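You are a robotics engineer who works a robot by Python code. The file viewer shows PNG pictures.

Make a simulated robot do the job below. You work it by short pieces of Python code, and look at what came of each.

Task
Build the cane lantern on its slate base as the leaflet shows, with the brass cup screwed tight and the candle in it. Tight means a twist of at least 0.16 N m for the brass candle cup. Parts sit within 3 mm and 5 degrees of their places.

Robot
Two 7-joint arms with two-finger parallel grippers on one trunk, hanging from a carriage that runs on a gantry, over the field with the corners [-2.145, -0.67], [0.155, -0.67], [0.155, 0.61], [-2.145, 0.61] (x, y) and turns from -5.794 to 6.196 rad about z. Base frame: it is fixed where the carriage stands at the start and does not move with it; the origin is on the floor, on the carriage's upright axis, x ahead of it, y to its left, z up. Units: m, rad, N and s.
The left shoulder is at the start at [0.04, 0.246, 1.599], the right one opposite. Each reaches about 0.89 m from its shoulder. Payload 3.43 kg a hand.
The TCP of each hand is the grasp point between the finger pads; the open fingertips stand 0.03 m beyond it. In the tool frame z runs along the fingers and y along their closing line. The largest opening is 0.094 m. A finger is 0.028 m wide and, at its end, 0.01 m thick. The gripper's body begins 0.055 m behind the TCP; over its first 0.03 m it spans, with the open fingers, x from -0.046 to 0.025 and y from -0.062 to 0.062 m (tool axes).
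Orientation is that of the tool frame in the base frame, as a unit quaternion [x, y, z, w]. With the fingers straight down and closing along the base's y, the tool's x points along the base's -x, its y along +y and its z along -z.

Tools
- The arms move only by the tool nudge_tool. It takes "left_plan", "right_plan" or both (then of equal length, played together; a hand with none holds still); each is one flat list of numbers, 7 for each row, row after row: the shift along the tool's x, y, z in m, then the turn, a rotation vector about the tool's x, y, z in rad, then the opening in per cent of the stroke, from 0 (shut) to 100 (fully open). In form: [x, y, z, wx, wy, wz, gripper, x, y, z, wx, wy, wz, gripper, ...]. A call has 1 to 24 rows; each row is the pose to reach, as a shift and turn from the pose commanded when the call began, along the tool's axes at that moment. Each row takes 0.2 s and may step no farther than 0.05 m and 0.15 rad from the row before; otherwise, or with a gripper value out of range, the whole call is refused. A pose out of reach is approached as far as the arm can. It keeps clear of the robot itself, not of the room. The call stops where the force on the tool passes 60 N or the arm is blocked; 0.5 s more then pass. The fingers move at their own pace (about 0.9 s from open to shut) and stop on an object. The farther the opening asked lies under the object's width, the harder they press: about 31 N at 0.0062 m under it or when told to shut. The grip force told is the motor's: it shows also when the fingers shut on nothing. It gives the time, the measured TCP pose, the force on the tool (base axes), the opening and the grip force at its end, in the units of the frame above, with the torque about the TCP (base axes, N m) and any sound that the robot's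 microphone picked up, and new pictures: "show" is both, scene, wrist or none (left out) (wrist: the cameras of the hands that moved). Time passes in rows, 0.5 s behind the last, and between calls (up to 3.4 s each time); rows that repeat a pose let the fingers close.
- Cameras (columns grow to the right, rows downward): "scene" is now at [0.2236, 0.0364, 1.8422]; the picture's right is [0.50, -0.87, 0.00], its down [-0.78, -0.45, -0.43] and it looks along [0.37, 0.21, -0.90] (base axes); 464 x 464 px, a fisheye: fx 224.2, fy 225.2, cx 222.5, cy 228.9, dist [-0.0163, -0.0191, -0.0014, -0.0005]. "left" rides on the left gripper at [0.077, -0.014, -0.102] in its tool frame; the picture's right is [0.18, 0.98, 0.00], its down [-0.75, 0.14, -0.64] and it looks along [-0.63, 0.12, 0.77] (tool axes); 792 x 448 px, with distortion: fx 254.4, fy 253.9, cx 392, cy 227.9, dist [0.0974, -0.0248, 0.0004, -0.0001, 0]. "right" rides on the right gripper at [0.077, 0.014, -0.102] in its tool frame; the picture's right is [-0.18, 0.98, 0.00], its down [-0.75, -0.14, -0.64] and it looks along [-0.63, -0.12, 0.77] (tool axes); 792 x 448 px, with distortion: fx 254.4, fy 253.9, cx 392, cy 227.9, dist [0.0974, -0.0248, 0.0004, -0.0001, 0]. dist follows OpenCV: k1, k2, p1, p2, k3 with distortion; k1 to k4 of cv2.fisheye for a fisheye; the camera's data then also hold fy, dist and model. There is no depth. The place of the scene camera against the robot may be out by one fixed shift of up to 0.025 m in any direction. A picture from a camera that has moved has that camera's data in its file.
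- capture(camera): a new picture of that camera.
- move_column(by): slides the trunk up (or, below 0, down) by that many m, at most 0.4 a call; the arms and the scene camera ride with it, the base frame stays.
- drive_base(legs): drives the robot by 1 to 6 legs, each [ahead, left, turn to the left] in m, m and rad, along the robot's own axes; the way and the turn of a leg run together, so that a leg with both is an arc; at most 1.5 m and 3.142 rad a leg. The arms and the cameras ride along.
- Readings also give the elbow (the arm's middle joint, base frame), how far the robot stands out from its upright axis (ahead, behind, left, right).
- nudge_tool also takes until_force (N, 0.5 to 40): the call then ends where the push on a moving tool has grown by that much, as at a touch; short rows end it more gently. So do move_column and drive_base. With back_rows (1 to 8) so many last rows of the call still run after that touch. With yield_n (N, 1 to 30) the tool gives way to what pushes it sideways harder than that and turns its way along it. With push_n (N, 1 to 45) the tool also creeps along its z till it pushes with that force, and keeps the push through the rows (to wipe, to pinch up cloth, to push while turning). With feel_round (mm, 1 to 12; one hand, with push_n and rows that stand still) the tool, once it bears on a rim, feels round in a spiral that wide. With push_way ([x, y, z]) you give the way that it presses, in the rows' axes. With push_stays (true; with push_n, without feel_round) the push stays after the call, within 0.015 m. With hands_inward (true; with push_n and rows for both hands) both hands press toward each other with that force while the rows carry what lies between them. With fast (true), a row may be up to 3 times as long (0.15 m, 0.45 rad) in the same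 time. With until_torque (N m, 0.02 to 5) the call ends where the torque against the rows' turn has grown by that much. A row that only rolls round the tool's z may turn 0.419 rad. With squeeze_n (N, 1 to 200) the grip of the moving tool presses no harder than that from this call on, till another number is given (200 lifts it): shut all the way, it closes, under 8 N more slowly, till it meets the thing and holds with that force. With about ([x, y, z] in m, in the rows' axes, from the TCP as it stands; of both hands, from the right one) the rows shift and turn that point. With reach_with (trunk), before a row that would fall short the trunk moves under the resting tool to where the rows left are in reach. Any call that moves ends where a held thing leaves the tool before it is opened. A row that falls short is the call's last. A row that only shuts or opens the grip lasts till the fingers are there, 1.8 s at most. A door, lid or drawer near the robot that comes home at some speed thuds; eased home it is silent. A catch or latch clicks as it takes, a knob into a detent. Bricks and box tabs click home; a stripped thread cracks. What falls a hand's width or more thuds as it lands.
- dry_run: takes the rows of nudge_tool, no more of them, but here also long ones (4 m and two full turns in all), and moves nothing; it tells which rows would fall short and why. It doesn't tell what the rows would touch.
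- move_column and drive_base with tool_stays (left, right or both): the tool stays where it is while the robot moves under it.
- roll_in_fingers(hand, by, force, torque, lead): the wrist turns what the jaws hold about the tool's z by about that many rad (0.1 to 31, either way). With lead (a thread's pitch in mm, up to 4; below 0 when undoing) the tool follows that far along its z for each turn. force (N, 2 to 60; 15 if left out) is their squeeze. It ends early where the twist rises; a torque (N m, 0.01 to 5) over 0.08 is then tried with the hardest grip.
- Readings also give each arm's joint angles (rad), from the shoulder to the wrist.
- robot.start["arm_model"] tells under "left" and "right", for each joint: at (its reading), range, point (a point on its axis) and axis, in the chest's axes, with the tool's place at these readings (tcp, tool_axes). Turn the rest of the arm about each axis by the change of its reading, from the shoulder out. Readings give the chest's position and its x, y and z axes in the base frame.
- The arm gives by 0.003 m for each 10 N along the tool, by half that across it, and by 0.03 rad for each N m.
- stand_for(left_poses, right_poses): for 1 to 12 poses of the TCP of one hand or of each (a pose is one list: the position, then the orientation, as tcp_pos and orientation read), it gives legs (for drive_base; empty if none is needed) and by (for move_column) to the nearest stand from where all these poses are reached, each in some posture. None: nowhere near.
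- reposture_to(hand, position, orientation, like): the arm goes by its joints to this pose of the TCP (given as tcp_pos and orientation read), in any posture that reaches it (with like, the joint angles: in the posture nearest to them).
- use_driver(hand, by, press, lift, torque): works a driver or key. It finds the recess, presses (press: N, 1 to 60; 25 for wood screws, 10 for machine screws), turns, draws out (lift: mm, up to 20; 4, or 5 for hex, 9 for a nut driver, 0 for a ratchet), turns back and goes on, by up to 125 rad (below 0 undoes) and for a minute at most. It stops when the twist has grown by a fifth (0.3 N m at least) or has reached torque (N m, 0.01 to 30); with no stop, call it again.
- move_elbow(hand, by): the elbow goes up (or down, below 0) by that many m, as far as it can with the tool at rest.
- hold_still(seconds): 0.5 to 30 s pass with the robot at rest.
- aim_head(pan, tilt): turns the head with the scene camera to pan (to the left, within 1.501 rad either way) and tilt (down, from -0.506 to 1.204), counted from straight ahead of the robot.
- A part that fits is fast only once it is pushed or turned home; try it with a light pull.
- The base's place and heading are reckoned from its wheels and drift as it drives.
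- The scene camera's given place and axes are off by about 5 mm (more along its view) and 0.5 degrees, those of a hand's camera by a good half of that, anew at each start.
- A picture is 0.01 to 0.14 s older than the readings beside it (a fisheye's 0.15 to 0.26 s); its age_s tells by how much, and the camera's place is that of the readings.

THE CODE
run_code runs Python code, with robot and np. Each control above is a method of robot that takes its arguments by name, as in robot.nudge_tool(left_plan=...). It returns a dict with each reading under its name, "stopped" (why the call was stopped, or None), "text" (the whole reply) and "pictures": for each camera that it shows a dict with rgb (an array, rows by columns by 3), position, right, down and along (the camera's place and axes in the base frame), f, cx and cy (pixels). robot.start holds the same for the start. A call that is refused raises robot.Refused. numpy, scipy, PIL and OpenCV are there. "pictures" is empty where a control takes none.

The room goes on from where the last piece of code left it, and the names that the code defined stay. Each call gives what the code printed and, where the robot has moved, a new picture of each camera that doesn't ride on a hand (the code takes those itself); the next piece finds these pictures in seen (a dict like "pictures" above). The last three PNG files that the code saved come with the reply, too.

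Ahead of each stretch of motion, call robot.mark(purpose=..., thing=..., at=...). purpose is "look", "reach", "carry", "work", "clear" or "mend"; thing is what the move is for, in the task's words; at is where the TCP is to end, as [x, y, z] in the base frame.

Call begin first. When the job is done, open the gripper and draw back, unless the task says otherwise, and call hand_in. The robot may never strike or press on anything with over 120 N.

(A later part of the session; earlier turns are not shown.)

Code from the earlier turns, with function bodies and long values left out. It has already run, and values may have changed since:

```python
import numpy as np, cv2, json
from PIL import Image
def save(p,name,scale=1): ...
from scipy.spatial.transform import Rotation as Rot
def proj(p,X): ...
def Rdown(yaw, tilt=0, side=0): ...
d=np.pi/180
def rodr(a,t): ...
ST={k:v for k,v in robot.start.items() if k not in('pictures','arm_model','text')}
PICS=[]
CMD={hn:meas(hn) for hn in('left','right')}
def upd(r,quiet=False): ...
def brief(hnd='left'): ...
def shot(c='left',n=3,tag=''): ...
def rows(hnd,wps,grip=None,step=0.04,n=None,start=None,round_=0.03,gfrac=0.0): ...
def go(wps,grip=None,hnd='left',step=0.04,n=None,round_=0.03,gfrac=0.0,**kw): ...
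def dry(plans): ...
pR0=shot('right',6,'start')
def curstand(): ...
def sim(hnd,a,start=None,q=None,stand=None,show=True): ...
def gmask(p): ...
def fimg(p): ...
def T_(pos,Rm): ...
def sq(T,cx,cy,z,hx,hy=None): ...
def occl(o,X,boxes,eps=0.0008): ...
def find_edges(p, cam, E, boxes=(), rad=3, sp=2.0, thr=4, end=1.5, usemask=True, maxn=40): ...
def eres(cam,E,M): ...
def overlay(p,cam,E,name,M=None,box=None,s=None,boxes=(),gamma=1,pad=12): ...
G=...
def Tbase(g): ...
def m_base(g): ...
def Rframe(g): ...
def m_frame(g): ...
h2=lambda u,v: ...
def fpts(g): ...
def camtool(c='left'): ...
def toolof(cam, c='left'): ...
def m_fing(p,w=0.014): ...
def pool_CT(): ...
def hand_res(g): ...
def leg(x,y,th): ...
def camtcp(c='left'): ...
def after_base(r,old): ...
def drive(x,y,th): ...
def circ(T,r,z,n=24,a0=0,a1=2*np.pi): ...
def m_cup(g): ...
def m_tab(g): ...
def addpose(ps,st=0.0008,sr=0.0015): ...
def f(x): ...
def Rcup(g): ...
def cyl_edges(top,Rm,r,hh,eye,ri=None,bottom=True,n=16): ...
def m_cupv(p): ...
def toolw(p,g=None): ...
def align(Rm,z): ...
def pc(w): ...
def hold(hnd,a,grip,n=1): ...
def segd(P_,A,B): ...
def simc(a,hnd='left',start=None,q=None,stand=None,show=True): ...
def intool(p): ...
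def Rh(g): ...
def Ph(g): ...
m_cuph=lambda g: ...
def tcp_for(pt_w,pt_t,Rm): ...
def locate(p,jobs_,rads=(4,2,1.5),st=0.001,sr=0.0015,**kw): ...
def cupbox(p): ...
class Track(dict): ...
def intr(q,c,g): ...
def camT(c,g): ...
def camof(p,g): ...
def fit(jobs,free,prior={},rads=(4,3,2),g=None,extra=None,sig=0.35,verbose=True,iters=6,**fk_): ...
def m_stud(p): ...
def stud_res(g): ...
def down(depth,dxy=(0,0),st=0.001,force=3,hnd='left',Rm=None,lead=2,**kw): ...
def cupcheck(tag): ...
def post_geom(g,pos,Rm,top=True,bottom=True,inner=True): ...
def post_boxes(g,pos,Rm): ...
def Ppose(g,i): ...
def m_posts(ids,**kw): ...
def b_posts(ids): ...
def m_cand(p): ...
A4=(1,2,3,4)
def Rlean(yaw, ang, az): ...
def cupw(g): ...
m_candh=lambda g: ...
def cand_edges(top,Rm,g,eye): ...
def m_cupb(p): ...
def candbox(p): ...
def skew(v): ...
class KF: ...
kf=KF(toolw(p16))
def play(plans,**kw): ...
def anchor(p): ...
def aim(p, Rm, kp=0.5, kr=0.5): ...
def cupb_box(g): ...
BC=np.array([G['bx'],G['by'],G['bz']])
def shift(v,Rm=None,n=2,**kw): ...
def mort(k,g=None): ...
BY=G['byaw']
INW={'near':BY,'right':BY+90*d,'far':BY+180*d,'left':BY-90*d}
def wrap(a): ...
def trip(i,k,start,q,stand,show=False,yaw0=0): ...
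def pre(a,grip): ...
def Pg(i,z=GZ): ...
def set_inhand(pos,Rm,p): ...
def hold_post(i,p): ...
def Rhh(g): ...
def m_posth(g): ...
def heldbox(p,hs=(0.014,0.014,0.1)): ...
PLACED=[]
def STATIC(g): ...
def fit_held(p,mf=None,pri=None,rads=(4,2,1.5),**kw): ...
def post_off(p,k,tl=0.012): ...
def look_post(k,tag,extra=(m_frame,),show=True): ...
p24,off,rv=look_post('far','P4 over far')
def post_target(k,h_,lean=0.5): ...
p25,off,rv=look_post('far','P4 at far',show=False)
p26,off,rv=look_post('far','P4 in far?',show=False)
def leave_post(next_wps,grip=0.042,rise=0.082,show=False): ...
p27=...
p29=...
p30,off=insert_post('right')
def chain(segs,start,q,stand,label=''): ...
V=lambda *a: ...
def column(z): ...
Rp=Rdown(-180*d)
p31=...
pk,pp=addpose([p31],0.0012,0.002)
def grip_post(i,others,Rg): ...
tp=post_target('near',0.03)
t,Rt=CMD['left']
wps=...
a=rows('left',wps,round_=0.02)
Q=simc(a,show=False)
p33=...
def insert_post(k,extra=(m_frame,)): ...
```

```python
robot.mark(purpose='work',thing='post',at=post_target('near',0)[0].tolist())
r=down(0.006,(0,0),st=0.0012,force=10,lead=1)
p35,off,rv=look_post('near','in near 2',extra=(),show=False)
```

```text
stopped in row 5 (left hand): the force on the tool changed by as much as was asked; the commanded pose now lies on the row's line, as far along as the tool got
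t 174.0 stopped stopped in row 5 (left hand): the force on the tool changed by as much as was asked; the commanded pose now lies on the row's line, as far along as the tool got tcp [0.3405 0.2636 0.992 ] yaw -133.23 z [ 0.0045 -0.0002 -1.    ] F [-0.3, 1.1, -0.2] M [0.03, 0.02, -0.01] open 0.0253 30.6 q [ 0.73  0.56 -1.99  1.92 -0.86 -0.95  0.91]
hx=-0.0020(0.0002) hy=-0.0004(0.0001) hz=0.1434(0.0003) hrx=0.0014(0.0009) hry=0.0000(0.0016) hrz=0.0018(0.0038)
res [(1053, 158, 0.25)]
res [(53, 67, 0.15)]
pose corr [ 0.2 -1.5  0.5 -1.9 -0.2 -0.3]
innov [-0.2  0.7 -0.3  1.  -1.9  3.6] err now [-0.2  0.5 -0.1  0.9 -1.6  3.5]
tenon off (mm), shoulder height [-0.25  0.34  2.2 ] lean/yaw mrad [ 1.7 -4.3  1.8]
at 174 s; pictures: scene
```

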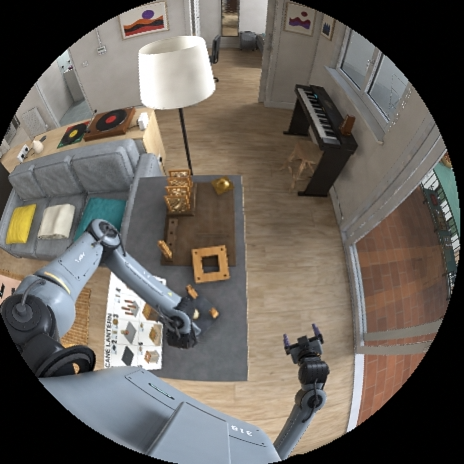

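```python
G.update(kx_=BC[0],ky_=BC[1],kz_=BC[2]+0.0271-0.015+0.0743)
m_ctop=lambda g: circ(T_(np.array([g['kx_'],g['ky_'],g['kz_']]),np.eye(3)),0.0178,0,16)
Ms,sd=fit([(p,m_ctop) for p in (p24,p25,p26,p29,p30)],['kx_','ky_','kz_'],{},rads=(3,2,1.2)); print(np.array([G['kx_'],G['ky_'],G['kz_']])-BC)
for p in (p33,p35):
    g=dict(G); pk,pp=addpose([p],0.005,0.003); Ms,sd=fit([(p,m_base,heldbox(p))],pk,pp,rads=(2,1.5),thr=2,g=g,maxn=120); print(toolw(p,g)[0],[round(sd[k]*1000,2) for k in pk])
    Ms,sd=fit([(p,m_base,heldbox(p)),(p,m_ctop)],pk,pp,rads=(2,1.5),thr=2,g=g,maxn=120); print(toolw(p,g)[0],p['tcp'])
overlay(p35,camof(p35,g),m_base(g)+m_ctop(g),'a.png',np.concatenate(Ms),gamma=0.6)
ims=[cv2.resize((255*(p['rgb'][95:135,370:420]/255.)**0.6).astype(np.uint8),None,fx=12,fy=12,interpolation=cv2.INTER_CUBIC) for p in (p30,p35)]
Image.fromarray(np.hstack(ims)).save('b.png')
```

```text
kx_=0.4247(0.0001) ky_=0.2639(0.0000) kz_=0.9309(0.0001)
res [(36, 42, 0.26), (38, 46, 0.2), (39, 44, 0.32), (44, 66, 0.24), (46, 67, 0.34)]
[-0.0008 -0.0004  0.0851]
res [(50, 187, 0.23)]
[0.3412 0.2623 1.0215] [np.float64(0.9), np.float64(0.79), np.float64(0.46), np.float64(2.74), np.float64(2.8), np.float64(1.52)]
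res [(50, 187, 0.24), (50, 84, 0.43)]
[0.3403 0.2634 1.0203] [0.3409 0.2627 1.022 ]
res [(53, 182, 0.16)]
[0.34   0.263  0.9914] [np.float64(0.8), np.float64(0.65), np.float64(0.44), np.float64(2.51), np.float64(2.69), np.float64(1.35)]
res [(53, 181, 0.2), (53, 67, 0.54)]
[0.3399 0.2637 0.991 ] [0.3405 0.2636 0.992 ]
at 174 s; pictures: a.png, b.png
```

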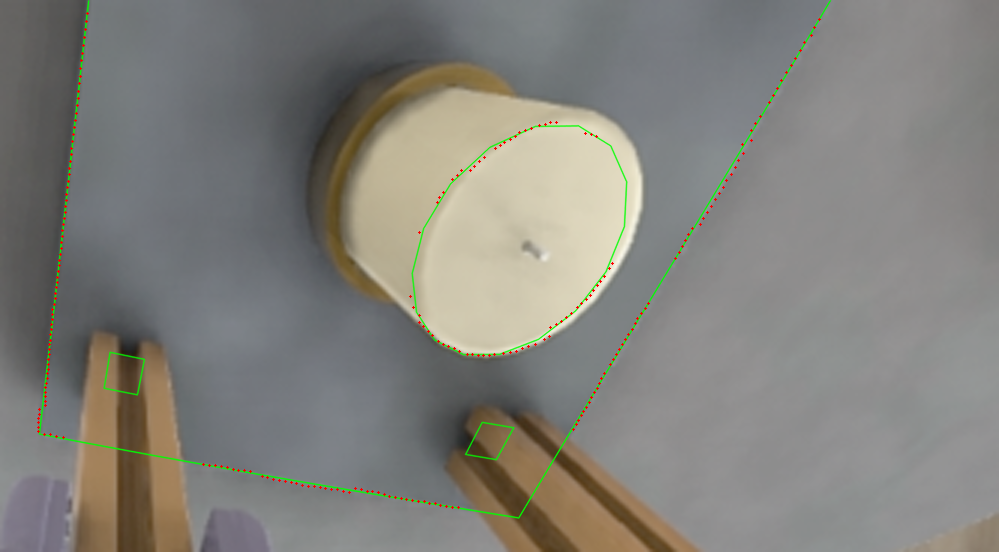

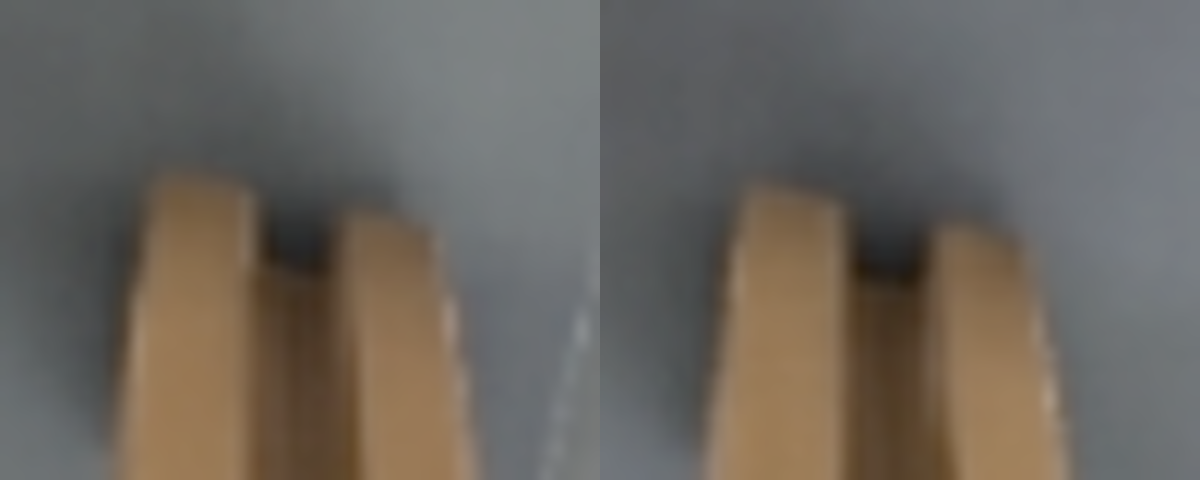

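```python
robot.mark(purpose='clear',thing='post',at=(CMD['left'][0]+[0,0,0.08]).tolist())
r=play({'left':np.array([[0,0,0,0,0,0,pc(0.042)]])})
p36=shot('left',5,'near released')
ims=[cv2.resize((255*(p['rgb'][90:280,345:450]/255.)**0.6).astype(np.uint8),None,fx=6,fy=6,interpolation=cv2.INTER_CUBIC) for p in (p35,p36)]
Image.fromarray(np.hstack(ims)).save('b.png')
```

```text
t 174.7 stopped None tcp [0.3396 0.263  0.9904] yaw -133.23 z [ 0.0037  0.0016 -1.    ] F [-0.4, 0.5, -0.2] M [-0.01, 0.02, -0.02] open 0.0423 0.0 q [ 0.73  0.56 -1.99  1.91 -0.87 -0.95  0.92]
at 175 s; pictures: scene, b.png
```

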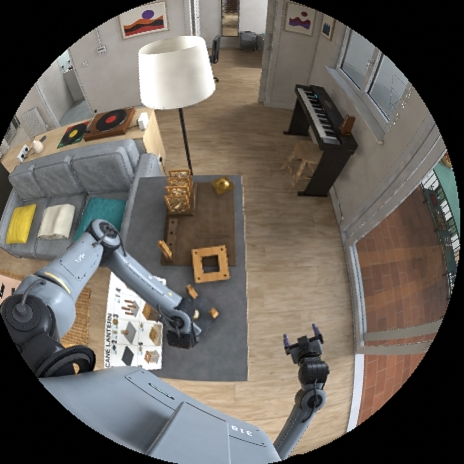

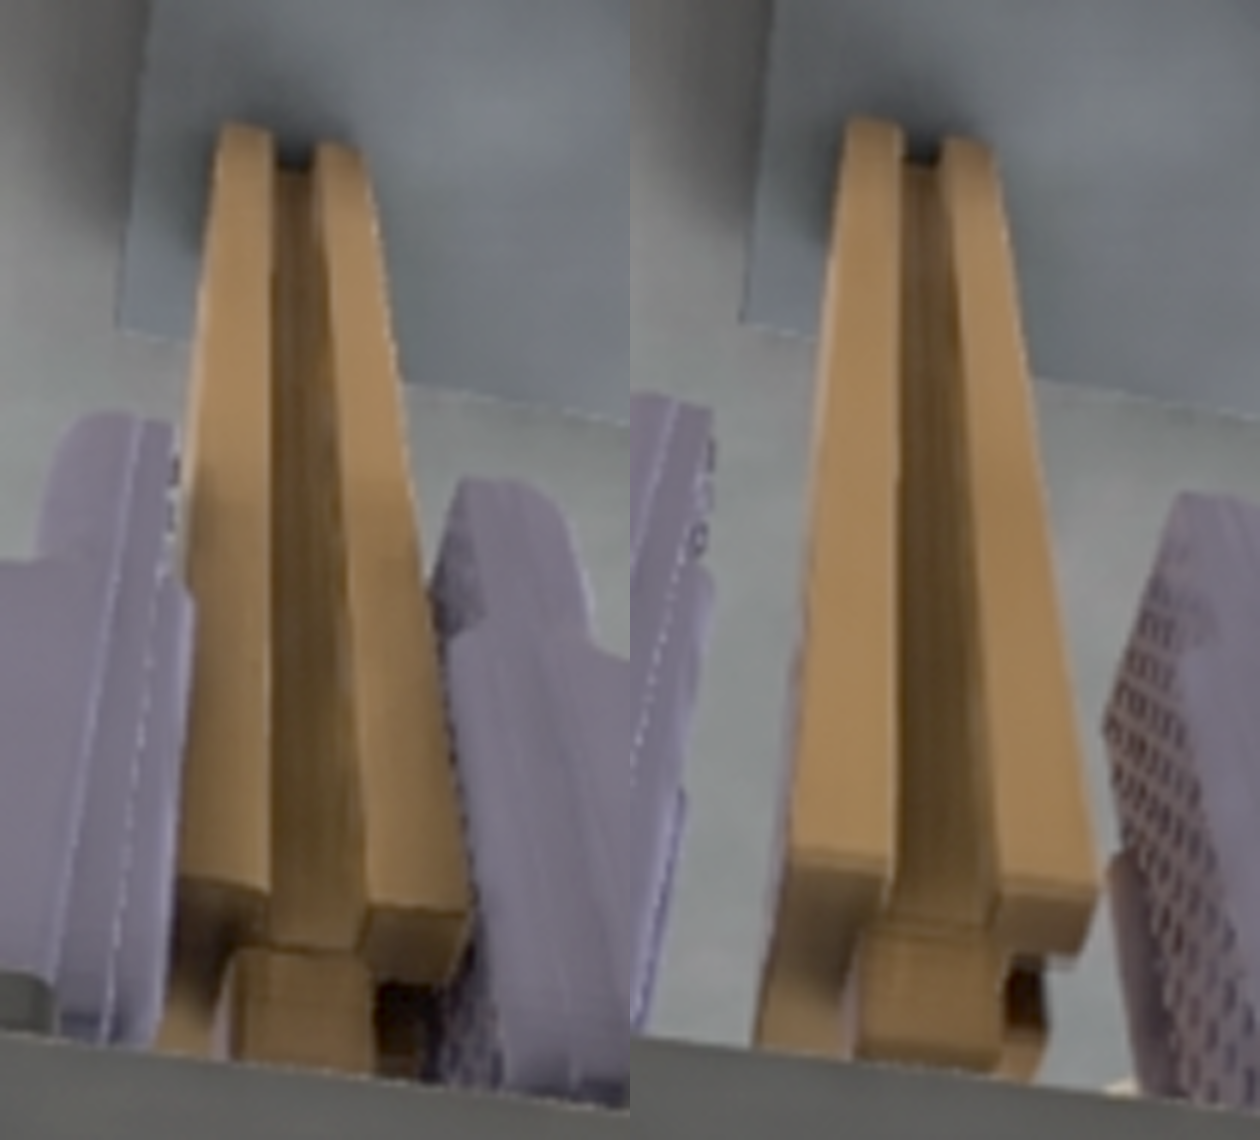

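```python
for k in INW: G.update({k+'x':0.,k+'y':0.,k+'z':0.,k+'rx':0.,k+'ry':0.,k+'w':0.})
def Qpose(g,k): return mort(k,g)+[g[k+'x'],g[k+'y'],g[k+'z']],Rot.from_rotvec([g[k+'rx'],g[k+'ry'],0]).as_matrix()@rodr([0,0,1],INW[k]-BY+g['byaw']+g[k+'w'])
def m_placed(ks,**kw): return lambda g: sum([post_geom(g,*Qpose(g,k),**kw) for k in ks],[])
def b_placed(ks): return lambda g: sum([post_boxes(g,*Qpose(g,k)) for k in ks],[])+STATIC(g)[:2]
PLACED.append('near')
pk,pp=addpose([p36],0.0012,0.0025)
Ms,sd=fit([(p36,m_base,STATIC)],pk,pp,rads=(3,2,1.5),thr=2,maxn=120); print(toolw(p36)[0])
ks=[k+c for k in('near','right') for c in 'xyz']
Ms,sd=fit([(p36,m_placed(('near','right'),inner=False),b_placed(PLACED))],ks,{k:(0.,0.0003 if k[-1]!='z' else 0.003) for k in ks},rads=(4,3,2,1.5))
overlay(p36,camof(p36,G),m_placed(('near','right'))(G),'a.png',Ms[0],boxes=b_placed(PLACED)(G),gamma=0.7)
```

```text
res [(54, 186, 0.18)]
[0.3401 0.262  0.9913]
nearx=-0.0004(0.0001) neary=-0.0003(0.0001) nearz=0.0002(0.0002) rightx=0.0003(0.0001) righty=-0.0008(0.0002) rightz=0.0010(0.0001)
res [(54, 657, 0.35)]
at 175 s; pictures: a.png
```

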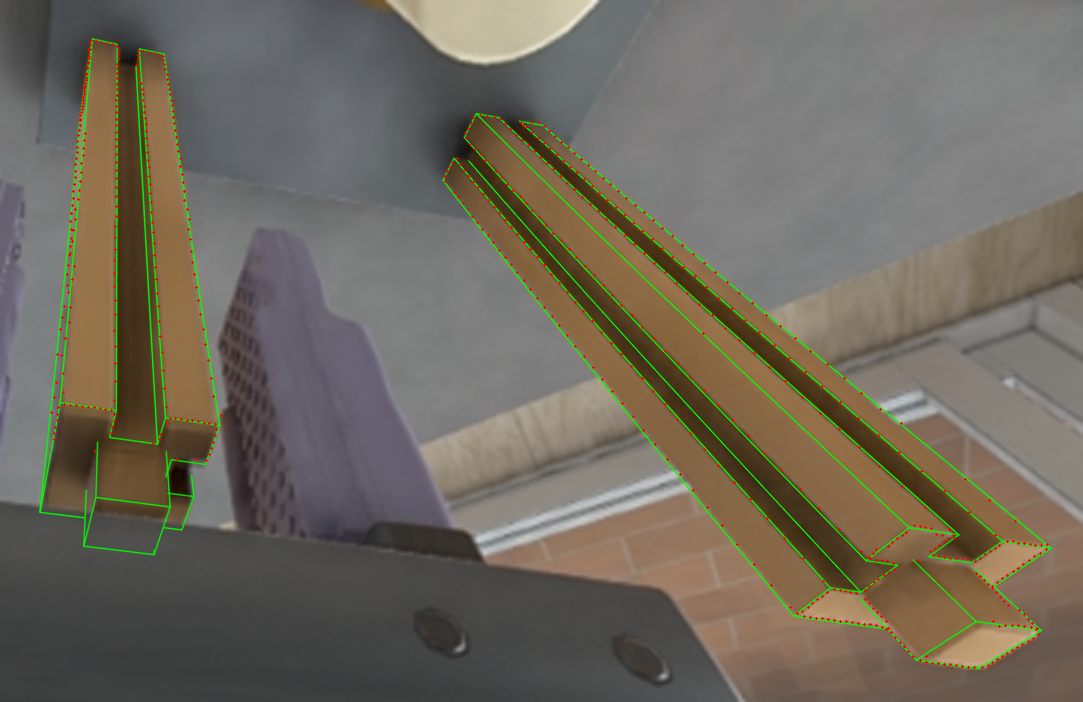

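```python
for k in INW: G.update({k+'x':0.,k+'y':0.,k+'z':0.})
anchor(p36)
a=leave_post([(Pg(1,1.072),Rp)])
if 'every row' in dry({'left':a})['text']:
    robot.mark(purpose='reach',thing='post',at=Pg(1).tolist())
    play({'left':a}); p37=shot('left',5,'over P1')
    Ms=locate(p37,[(m_posts((1,)),b_posts((1,))),(m_frame,b_posts((1,)))],rads=(5,3,2,1.5),st=0.0012,sr=0.002); anchor(p37)
    overlay(p37,camof(p37,G),m_posts((1,))(G)+m_frame(G)+m_placed(PLACED)(G),'a.png',np.concatenate(Ms),boxes=b_posts((1,))(G)+b_placed(PLACED)(G),box=(200,0,792,448),s=2)
```

```text
innov [-0.1 -0.7 -0.1  2.3 -1.1  3.3] err now [-0.1 -0.6 -0.1  2.  -0.9  3.1]
every row is in reach
t 178.1 stopped None tcp [0.6944 0.3931 1.0729] yaw 180.00 z [-0.004 -0.004 -1.   ] F [0.5, 1.0, 0.6] M [-0.04, 0.0, -0.03] open 0.0423 0.0 q [ 1.14  1.12 -1.85  1.63 -0.91 -0.22 -0.59]
res [(55, 214, 0.31), (55, 337, 0.1)]
pose corr [ 0.6 -1.3 -0.6 -0.6  2.2 -1.5]
innov [-1.1 -1.8 -1.3 -2.1  3.5 -1. ] err now [-0.8 -1.2 -0.6 -1.9  2.9 -0.5]
at 178 s; pictures: scene, a.png
```

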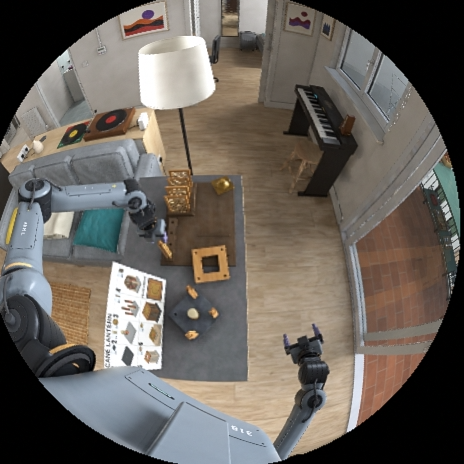

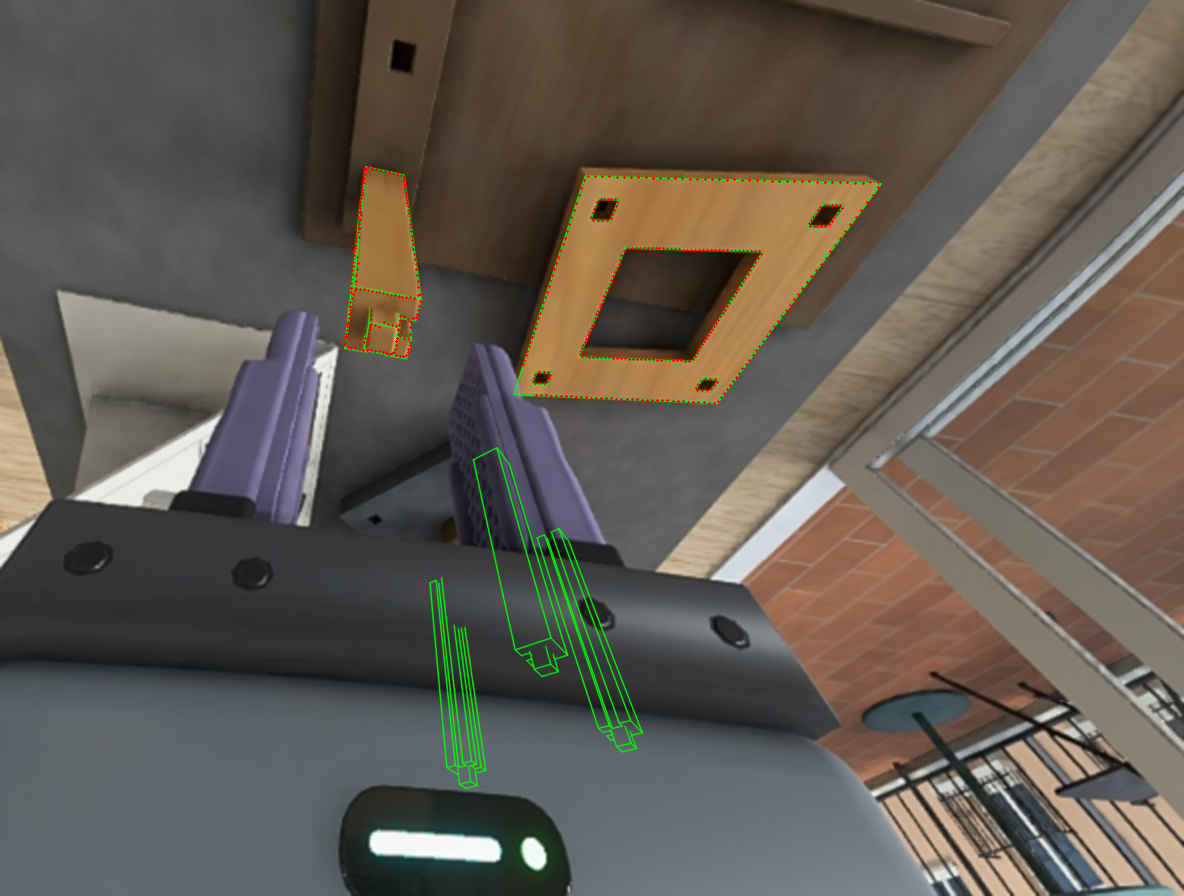

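```python
p38=grip_post(1,(),Rp)
assert 0.024<ST['left_opening']<0.0265
tp=post_target('left',0.03); t,Rt=CMD['left']
wps=[(t+[0,0,0.04],Rt),(V(0.62,0.365,1.035),Rdown(-168*d)),(V(0.50,0.356,1.03),Rdown(-148*d)),tp]
a=rows('left',wps,round_=0.02); Q=simc(a,show=False); print(Q.min(0),Q.max(0),len(a))
if 'every row' in dry({'left':a})['text']:
    robot.mark(purpose='carry',thing='post',at=post_target('left',0)[0].tolist())
    play({'left':a}); p39,off,rv=look_post('left','P1 over left',extra=(m_frame,))
```

```text
every row is in reach
t 180.1 stopped None tcp [0.6938 0.3967 0.9853] yaw -179.89 z [-0.002 -0.004 -1.   ] F [-0.5, 0.5, 0.9] M [0.04, 0.0, -0.01] open 0.0251 31.0 q [ 1.    0.95 -1.9   1.36 -0.72 -0.16 -0.66]
res [(56, 389, 0.16), (56, 126, 0.35)]
pose corr [ 0.3 -2.2 -1.   2.8  1.6 -5.4]
innov [-0.2  0.7 -2.4  0.5  5.3 -1.9] err now [-0.1  0.5 -1.5  0.5  4.4 -1.9]
in hand [0.0004 0.0013 0.1427] [-0.0014  0.0038 -0.0016]
[ 0.711   0.9888 -1.8962  1.4316 -0.8202 -0.8347 -0.6448] [ 1.0514  1.0685 -1.8539  2.0542 -0.6854 -0.1848  0.4926] 9
every row is in reach
t 182.4 stopped None tcp [0.4227 0.3538 1.0171] yaw -133.44 z [-0.0045  0.0003 -1.    ] F [-0.3, 1.2, 0.0] M [-0.01, 0.02, 0.03] open 0.0251 31.2 q [ 0.72  0.99 -1.89  2.05 -0.69 -0.82  0.49]
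hx=0.0004(0.0002) hy=0.0010(0.0002) hz=0.1425(0.0003) hrx=-0.0023(0.0022) hry=0.0025(0.0014) hrz=0.0079(0.0043)
res [(1057, 92, 0.21)]
res [(57, 77, 0.1), (57, 302, 0.07)]
pose corr [ 0.5 -1.3  0.1  0.5  1.5 -1. ]
innov [ 0.7  1.7 -1.4  1.9  5.3 -0. ] err now [ 0.5  1.2 -1.   1.6  4.8  0.2]
tenon off (mm), shoulder height [-0.38  2.18 28.75] lean/yaw mrad [ 1.2  3.7 -8.7]
at 182 s; pictures: scene, c.png, a.png, b.png
```

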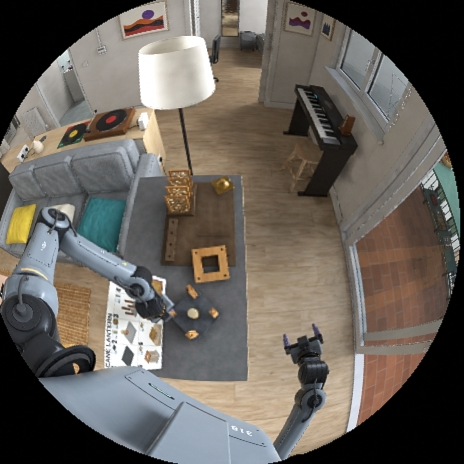

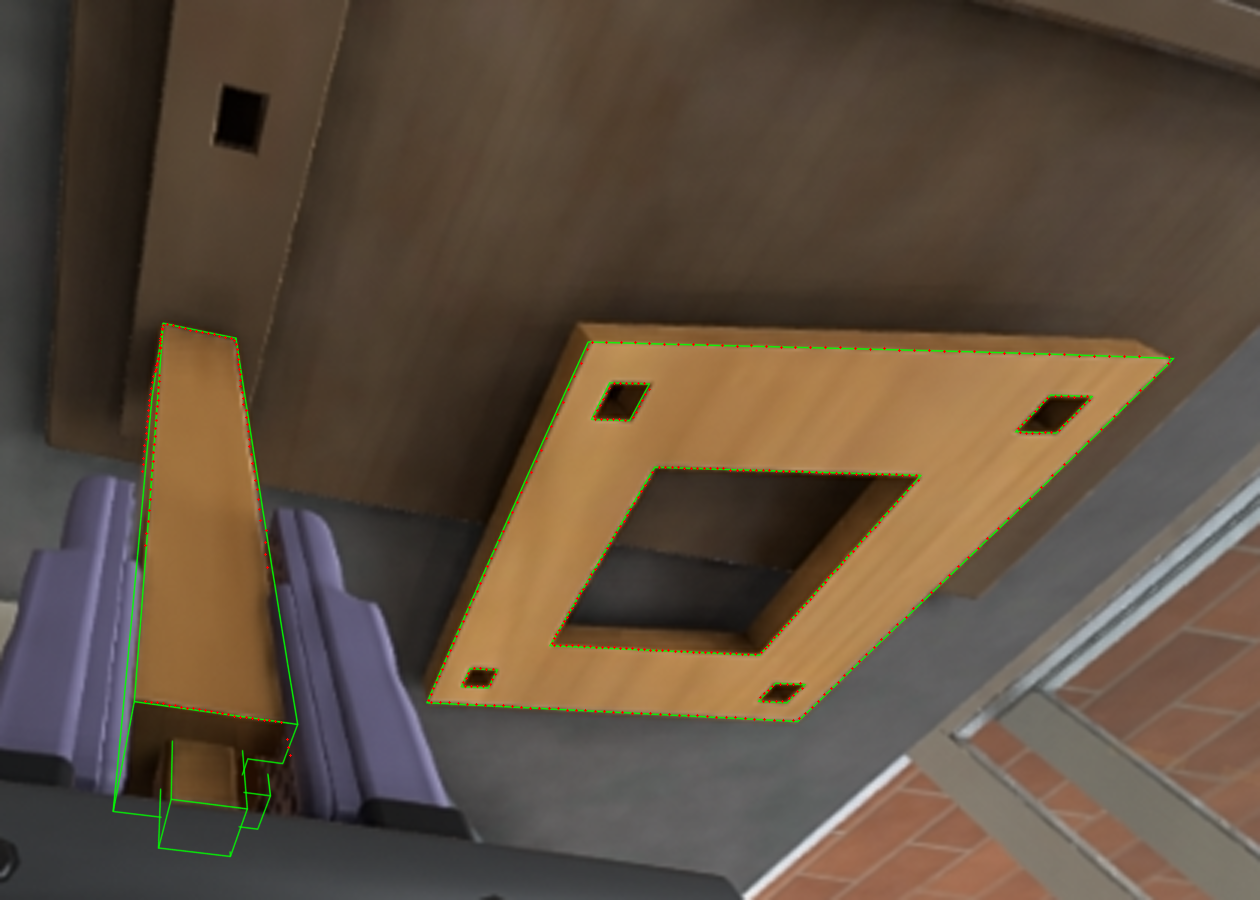

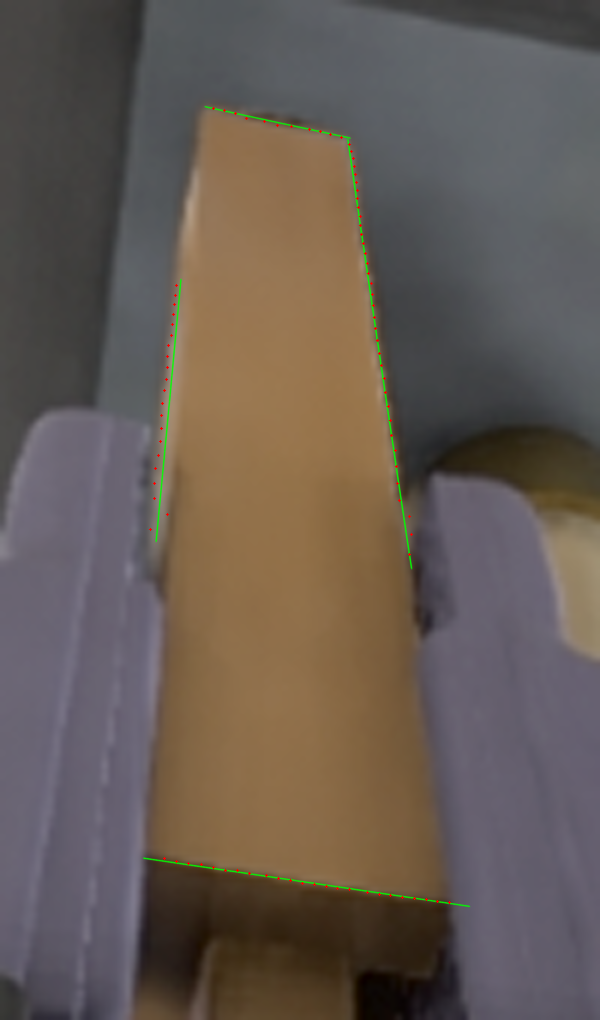

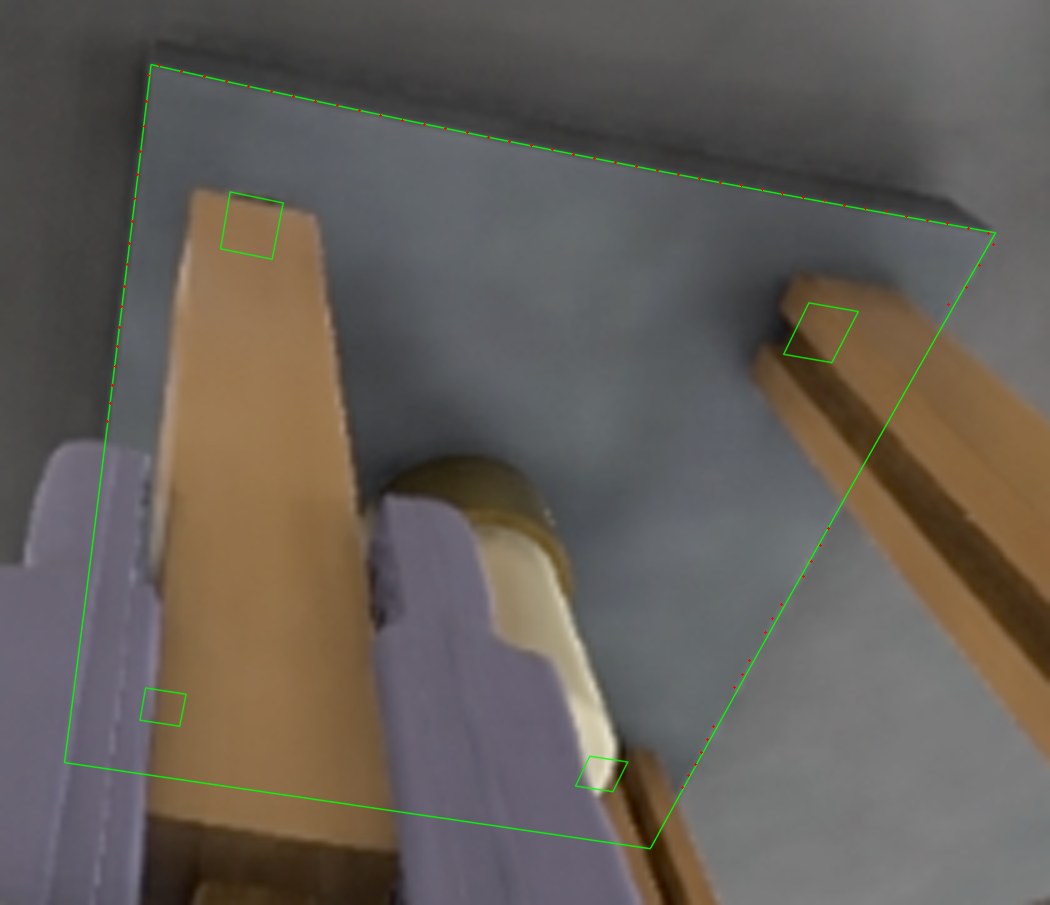

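```python
import inspect
robot.mark(purpose='carry',thing='post',at=[float(x) for x in post_target('left',0.0)[0]])
p,off=insert_post('left'); print(off)
```

```text
t 183.5 stopped None tcp [0.4217 0.3524 1.0024] yaw -133.48 z [ 0.0026 -0.001  -1.    ] F [0.3, -1.0, -0.6] M [0.04, -0.01, 0.0] open 0.0251 30.8 q [ 0.7   0.96 -1.9   2.   -0.64 -0.83  0.46]
hx=0.0003(0.0002) hy=0.0011(0.0002) hz=0.1426(0.0003) hrx=-0.0022(0.0021) hry=0.0029(0.0014) hrz=0.0052(0.0043)
res [(1058, 92, 0.17)]
res [(58, 72, 0.1), (58, 286, 0.07)]
pose corr [ 0.1 -0.9  0.3 -0.3  1.5  0.5]
innov [-0.2 -0.3 -0.7  1.7 -1.9 -5.6] err now [-0.2 -0.3 -0.5  1.5 -1.7 -5.4]
tenon off (mm), shoulder height [ 0.23 -0.76 13.63] lean/yaw mrad [ 1.5 -5.7 -6.9]
stopped in row 14 (left hand): the force on the tool changed by as much as was asked; the commanded pose now lies on the row's line, as far along as the tool got
t 186.8 stopped stopped in row 14 (left hand): the force on the tool changed by as much as was asked; the commanded pose now lies on the row's line, as far along as the tool got tcp [0.4222 0.35   0.9885] yaw -132.97 z [ 0.0008 -0.0018 -1.    ] F [-0.2, -0.8, 0.7] M [0.0, 0.06, -0.01] open 0.0251 31.1 q [ 0.68  0.95 -1.9   1.96 -0.6  -0.81  0.43]
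hx=0.0002(0.0002) hy=0.0010(0.0002) hz=0.1426(0.0003) hrx=-0.0024(0.0021) hry=0.0018(0.0014) hrz=0.0054(0.0043)
res [(1059, 92, 0.19)]
res [(59, 75, 0.14), (59, 289, 0.08)]
pose corr [ 0.4 -1.2  0.6  1.4  0.7  1.1]
innov [ 0.6 -0.2  0.4  0.9 -0.4  2.9] err now [ 0.4 -0.2  0.1  0.8 -0.3  2.7]
tenon off (mm), shoulder height [ 0.41 -0.3   0.64] lean/yaw mrad [-0.  -3.7  1.1]
[ 0.0004 -0.0003  0.0006]
at 187 s; pictures: scene, a.png, b.png
```

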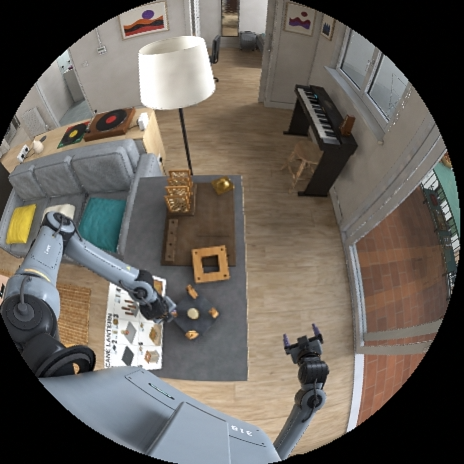

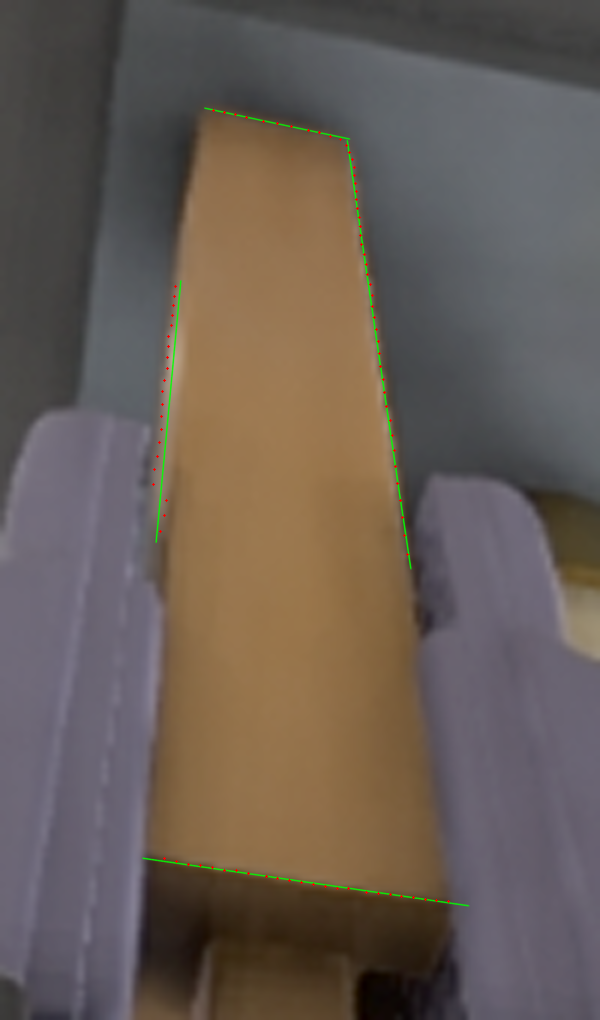

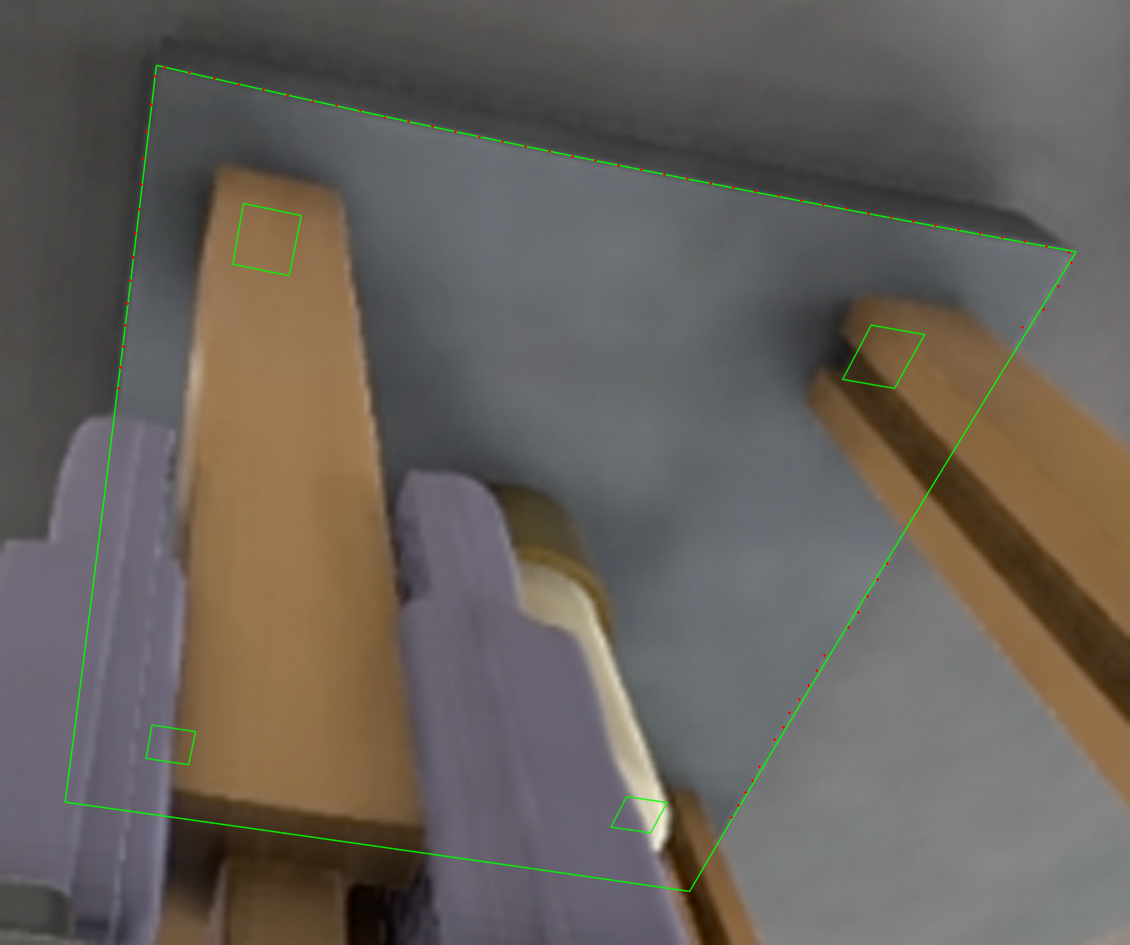

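```python
PLACED.append('left')
for i,p in enumerate(PICS):
    if p['cam']=='scene': print(i,'scene',p['tag'],p['stand'],np.round(p['position'],3)); continue
    c=camof(p,G); uv=proj(c,np.array([[0.925,0.355,1.0],[1.083,0.355,1.0]])); dv=(np.array([1.0,0.355,0.95])-c['position'])
    if dv@c['along']/np.linalg.norm(dv)>0.45 and (uv[:,0]>0).all() and (uv[:,0]<792).all() and (uv[:,1]>0).all() and (uv[:,1]<448).all(): print(i,p['cam'],p['tag'],p['stand'],np.round(c['position'],3),uv.round().tolist())
```

```text
0 left start 0 [0.268 0.335 1.203] [[344.0, 399.0], [339.0, 422.0]]
1 right start 0 [0.384 0.028 1.263] [[618.0, 331.0], [593.0, 367.0]]
2 scene start 0 [0.224 0.036 1.842]
3 left W1 0 [0.323 0.308 1.2  ] [[360.0, 392.0], [352.0, 417.0]]
4 right park 0 [ 0.292 -0.177  1.195] [[468.0, 275.0], [441.0, 287.0]]
6 right park 0 [ 0.211 -0.28   1.136] [[425.0, 281.0], [399.0, 280.0]]
7 scene  0 [0.224 0.036 1.842]
9 right  1 [ 0.2   -0.127  1.137] [[538.0, 297.0], [508.0, 298.0]]
11 right  1 [ 0.199 -0.126  1.038] [[539.0, 334.0], [507.0, 329.0]]
12 scene  1 [0.366 0.144 1.743]
16 right  1 [ 0.198 -0.125  1.037] [[537.0, 334.0], [506.0, 329.0]]
18 right  1 [ 0.199 -0.126  1.037] [[539.0, 334.0], [507.0, 329.0]]
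25 right  1 [ 0.199 -0.126  1.037] [[539.0, 334.0], [507.0, 329.0]]
27 left over candle 1 [0.773 0.583 1.045] [[523.0, 375.0], [696.0, 395.0]]
33 left over P4 1 [0.797 0.38  1.174] [[336.0, 208.0], [330.0, 314.0]]
34 left P4 held 1 [0.797 0.379 1.09 ] [[309.0, 291.0], [310.0, 394.0]]
37 right  1 [ 0.199 -0.126  1.037] [[538.0, 334.0], [507.0, 329.0]]
40 right  1 [ 0.199 -0.126  1.037] [[539.0, 334.0], [507.0, 329.0]]
41 left over P3 1 [0.738 0.378 1.173] [[333.0, 255.0], [327.0, 336.0]]
42 right  1 [ 0.199 -0.126  1.037] [[539.0, 334.0], [507.0, 329.0]]
43 left P3 held 1 [0.736 0.378 1.091] [[311.0, 342.0], [310.0, 415.0]]
47 right  1 [ 0.199 -0.126  1.037] [[539.0, 334.0], [507.0, 329.0]]
at 187 s; pictures: none, as the robot has not moved
```

```python
save(PICS[27],'a.png',2); save(PICS[33],'b.png',2); save(PICS[34],'c.png',2)
```

```text
at 187 s; pictures: a.png, b.png, c.png
```

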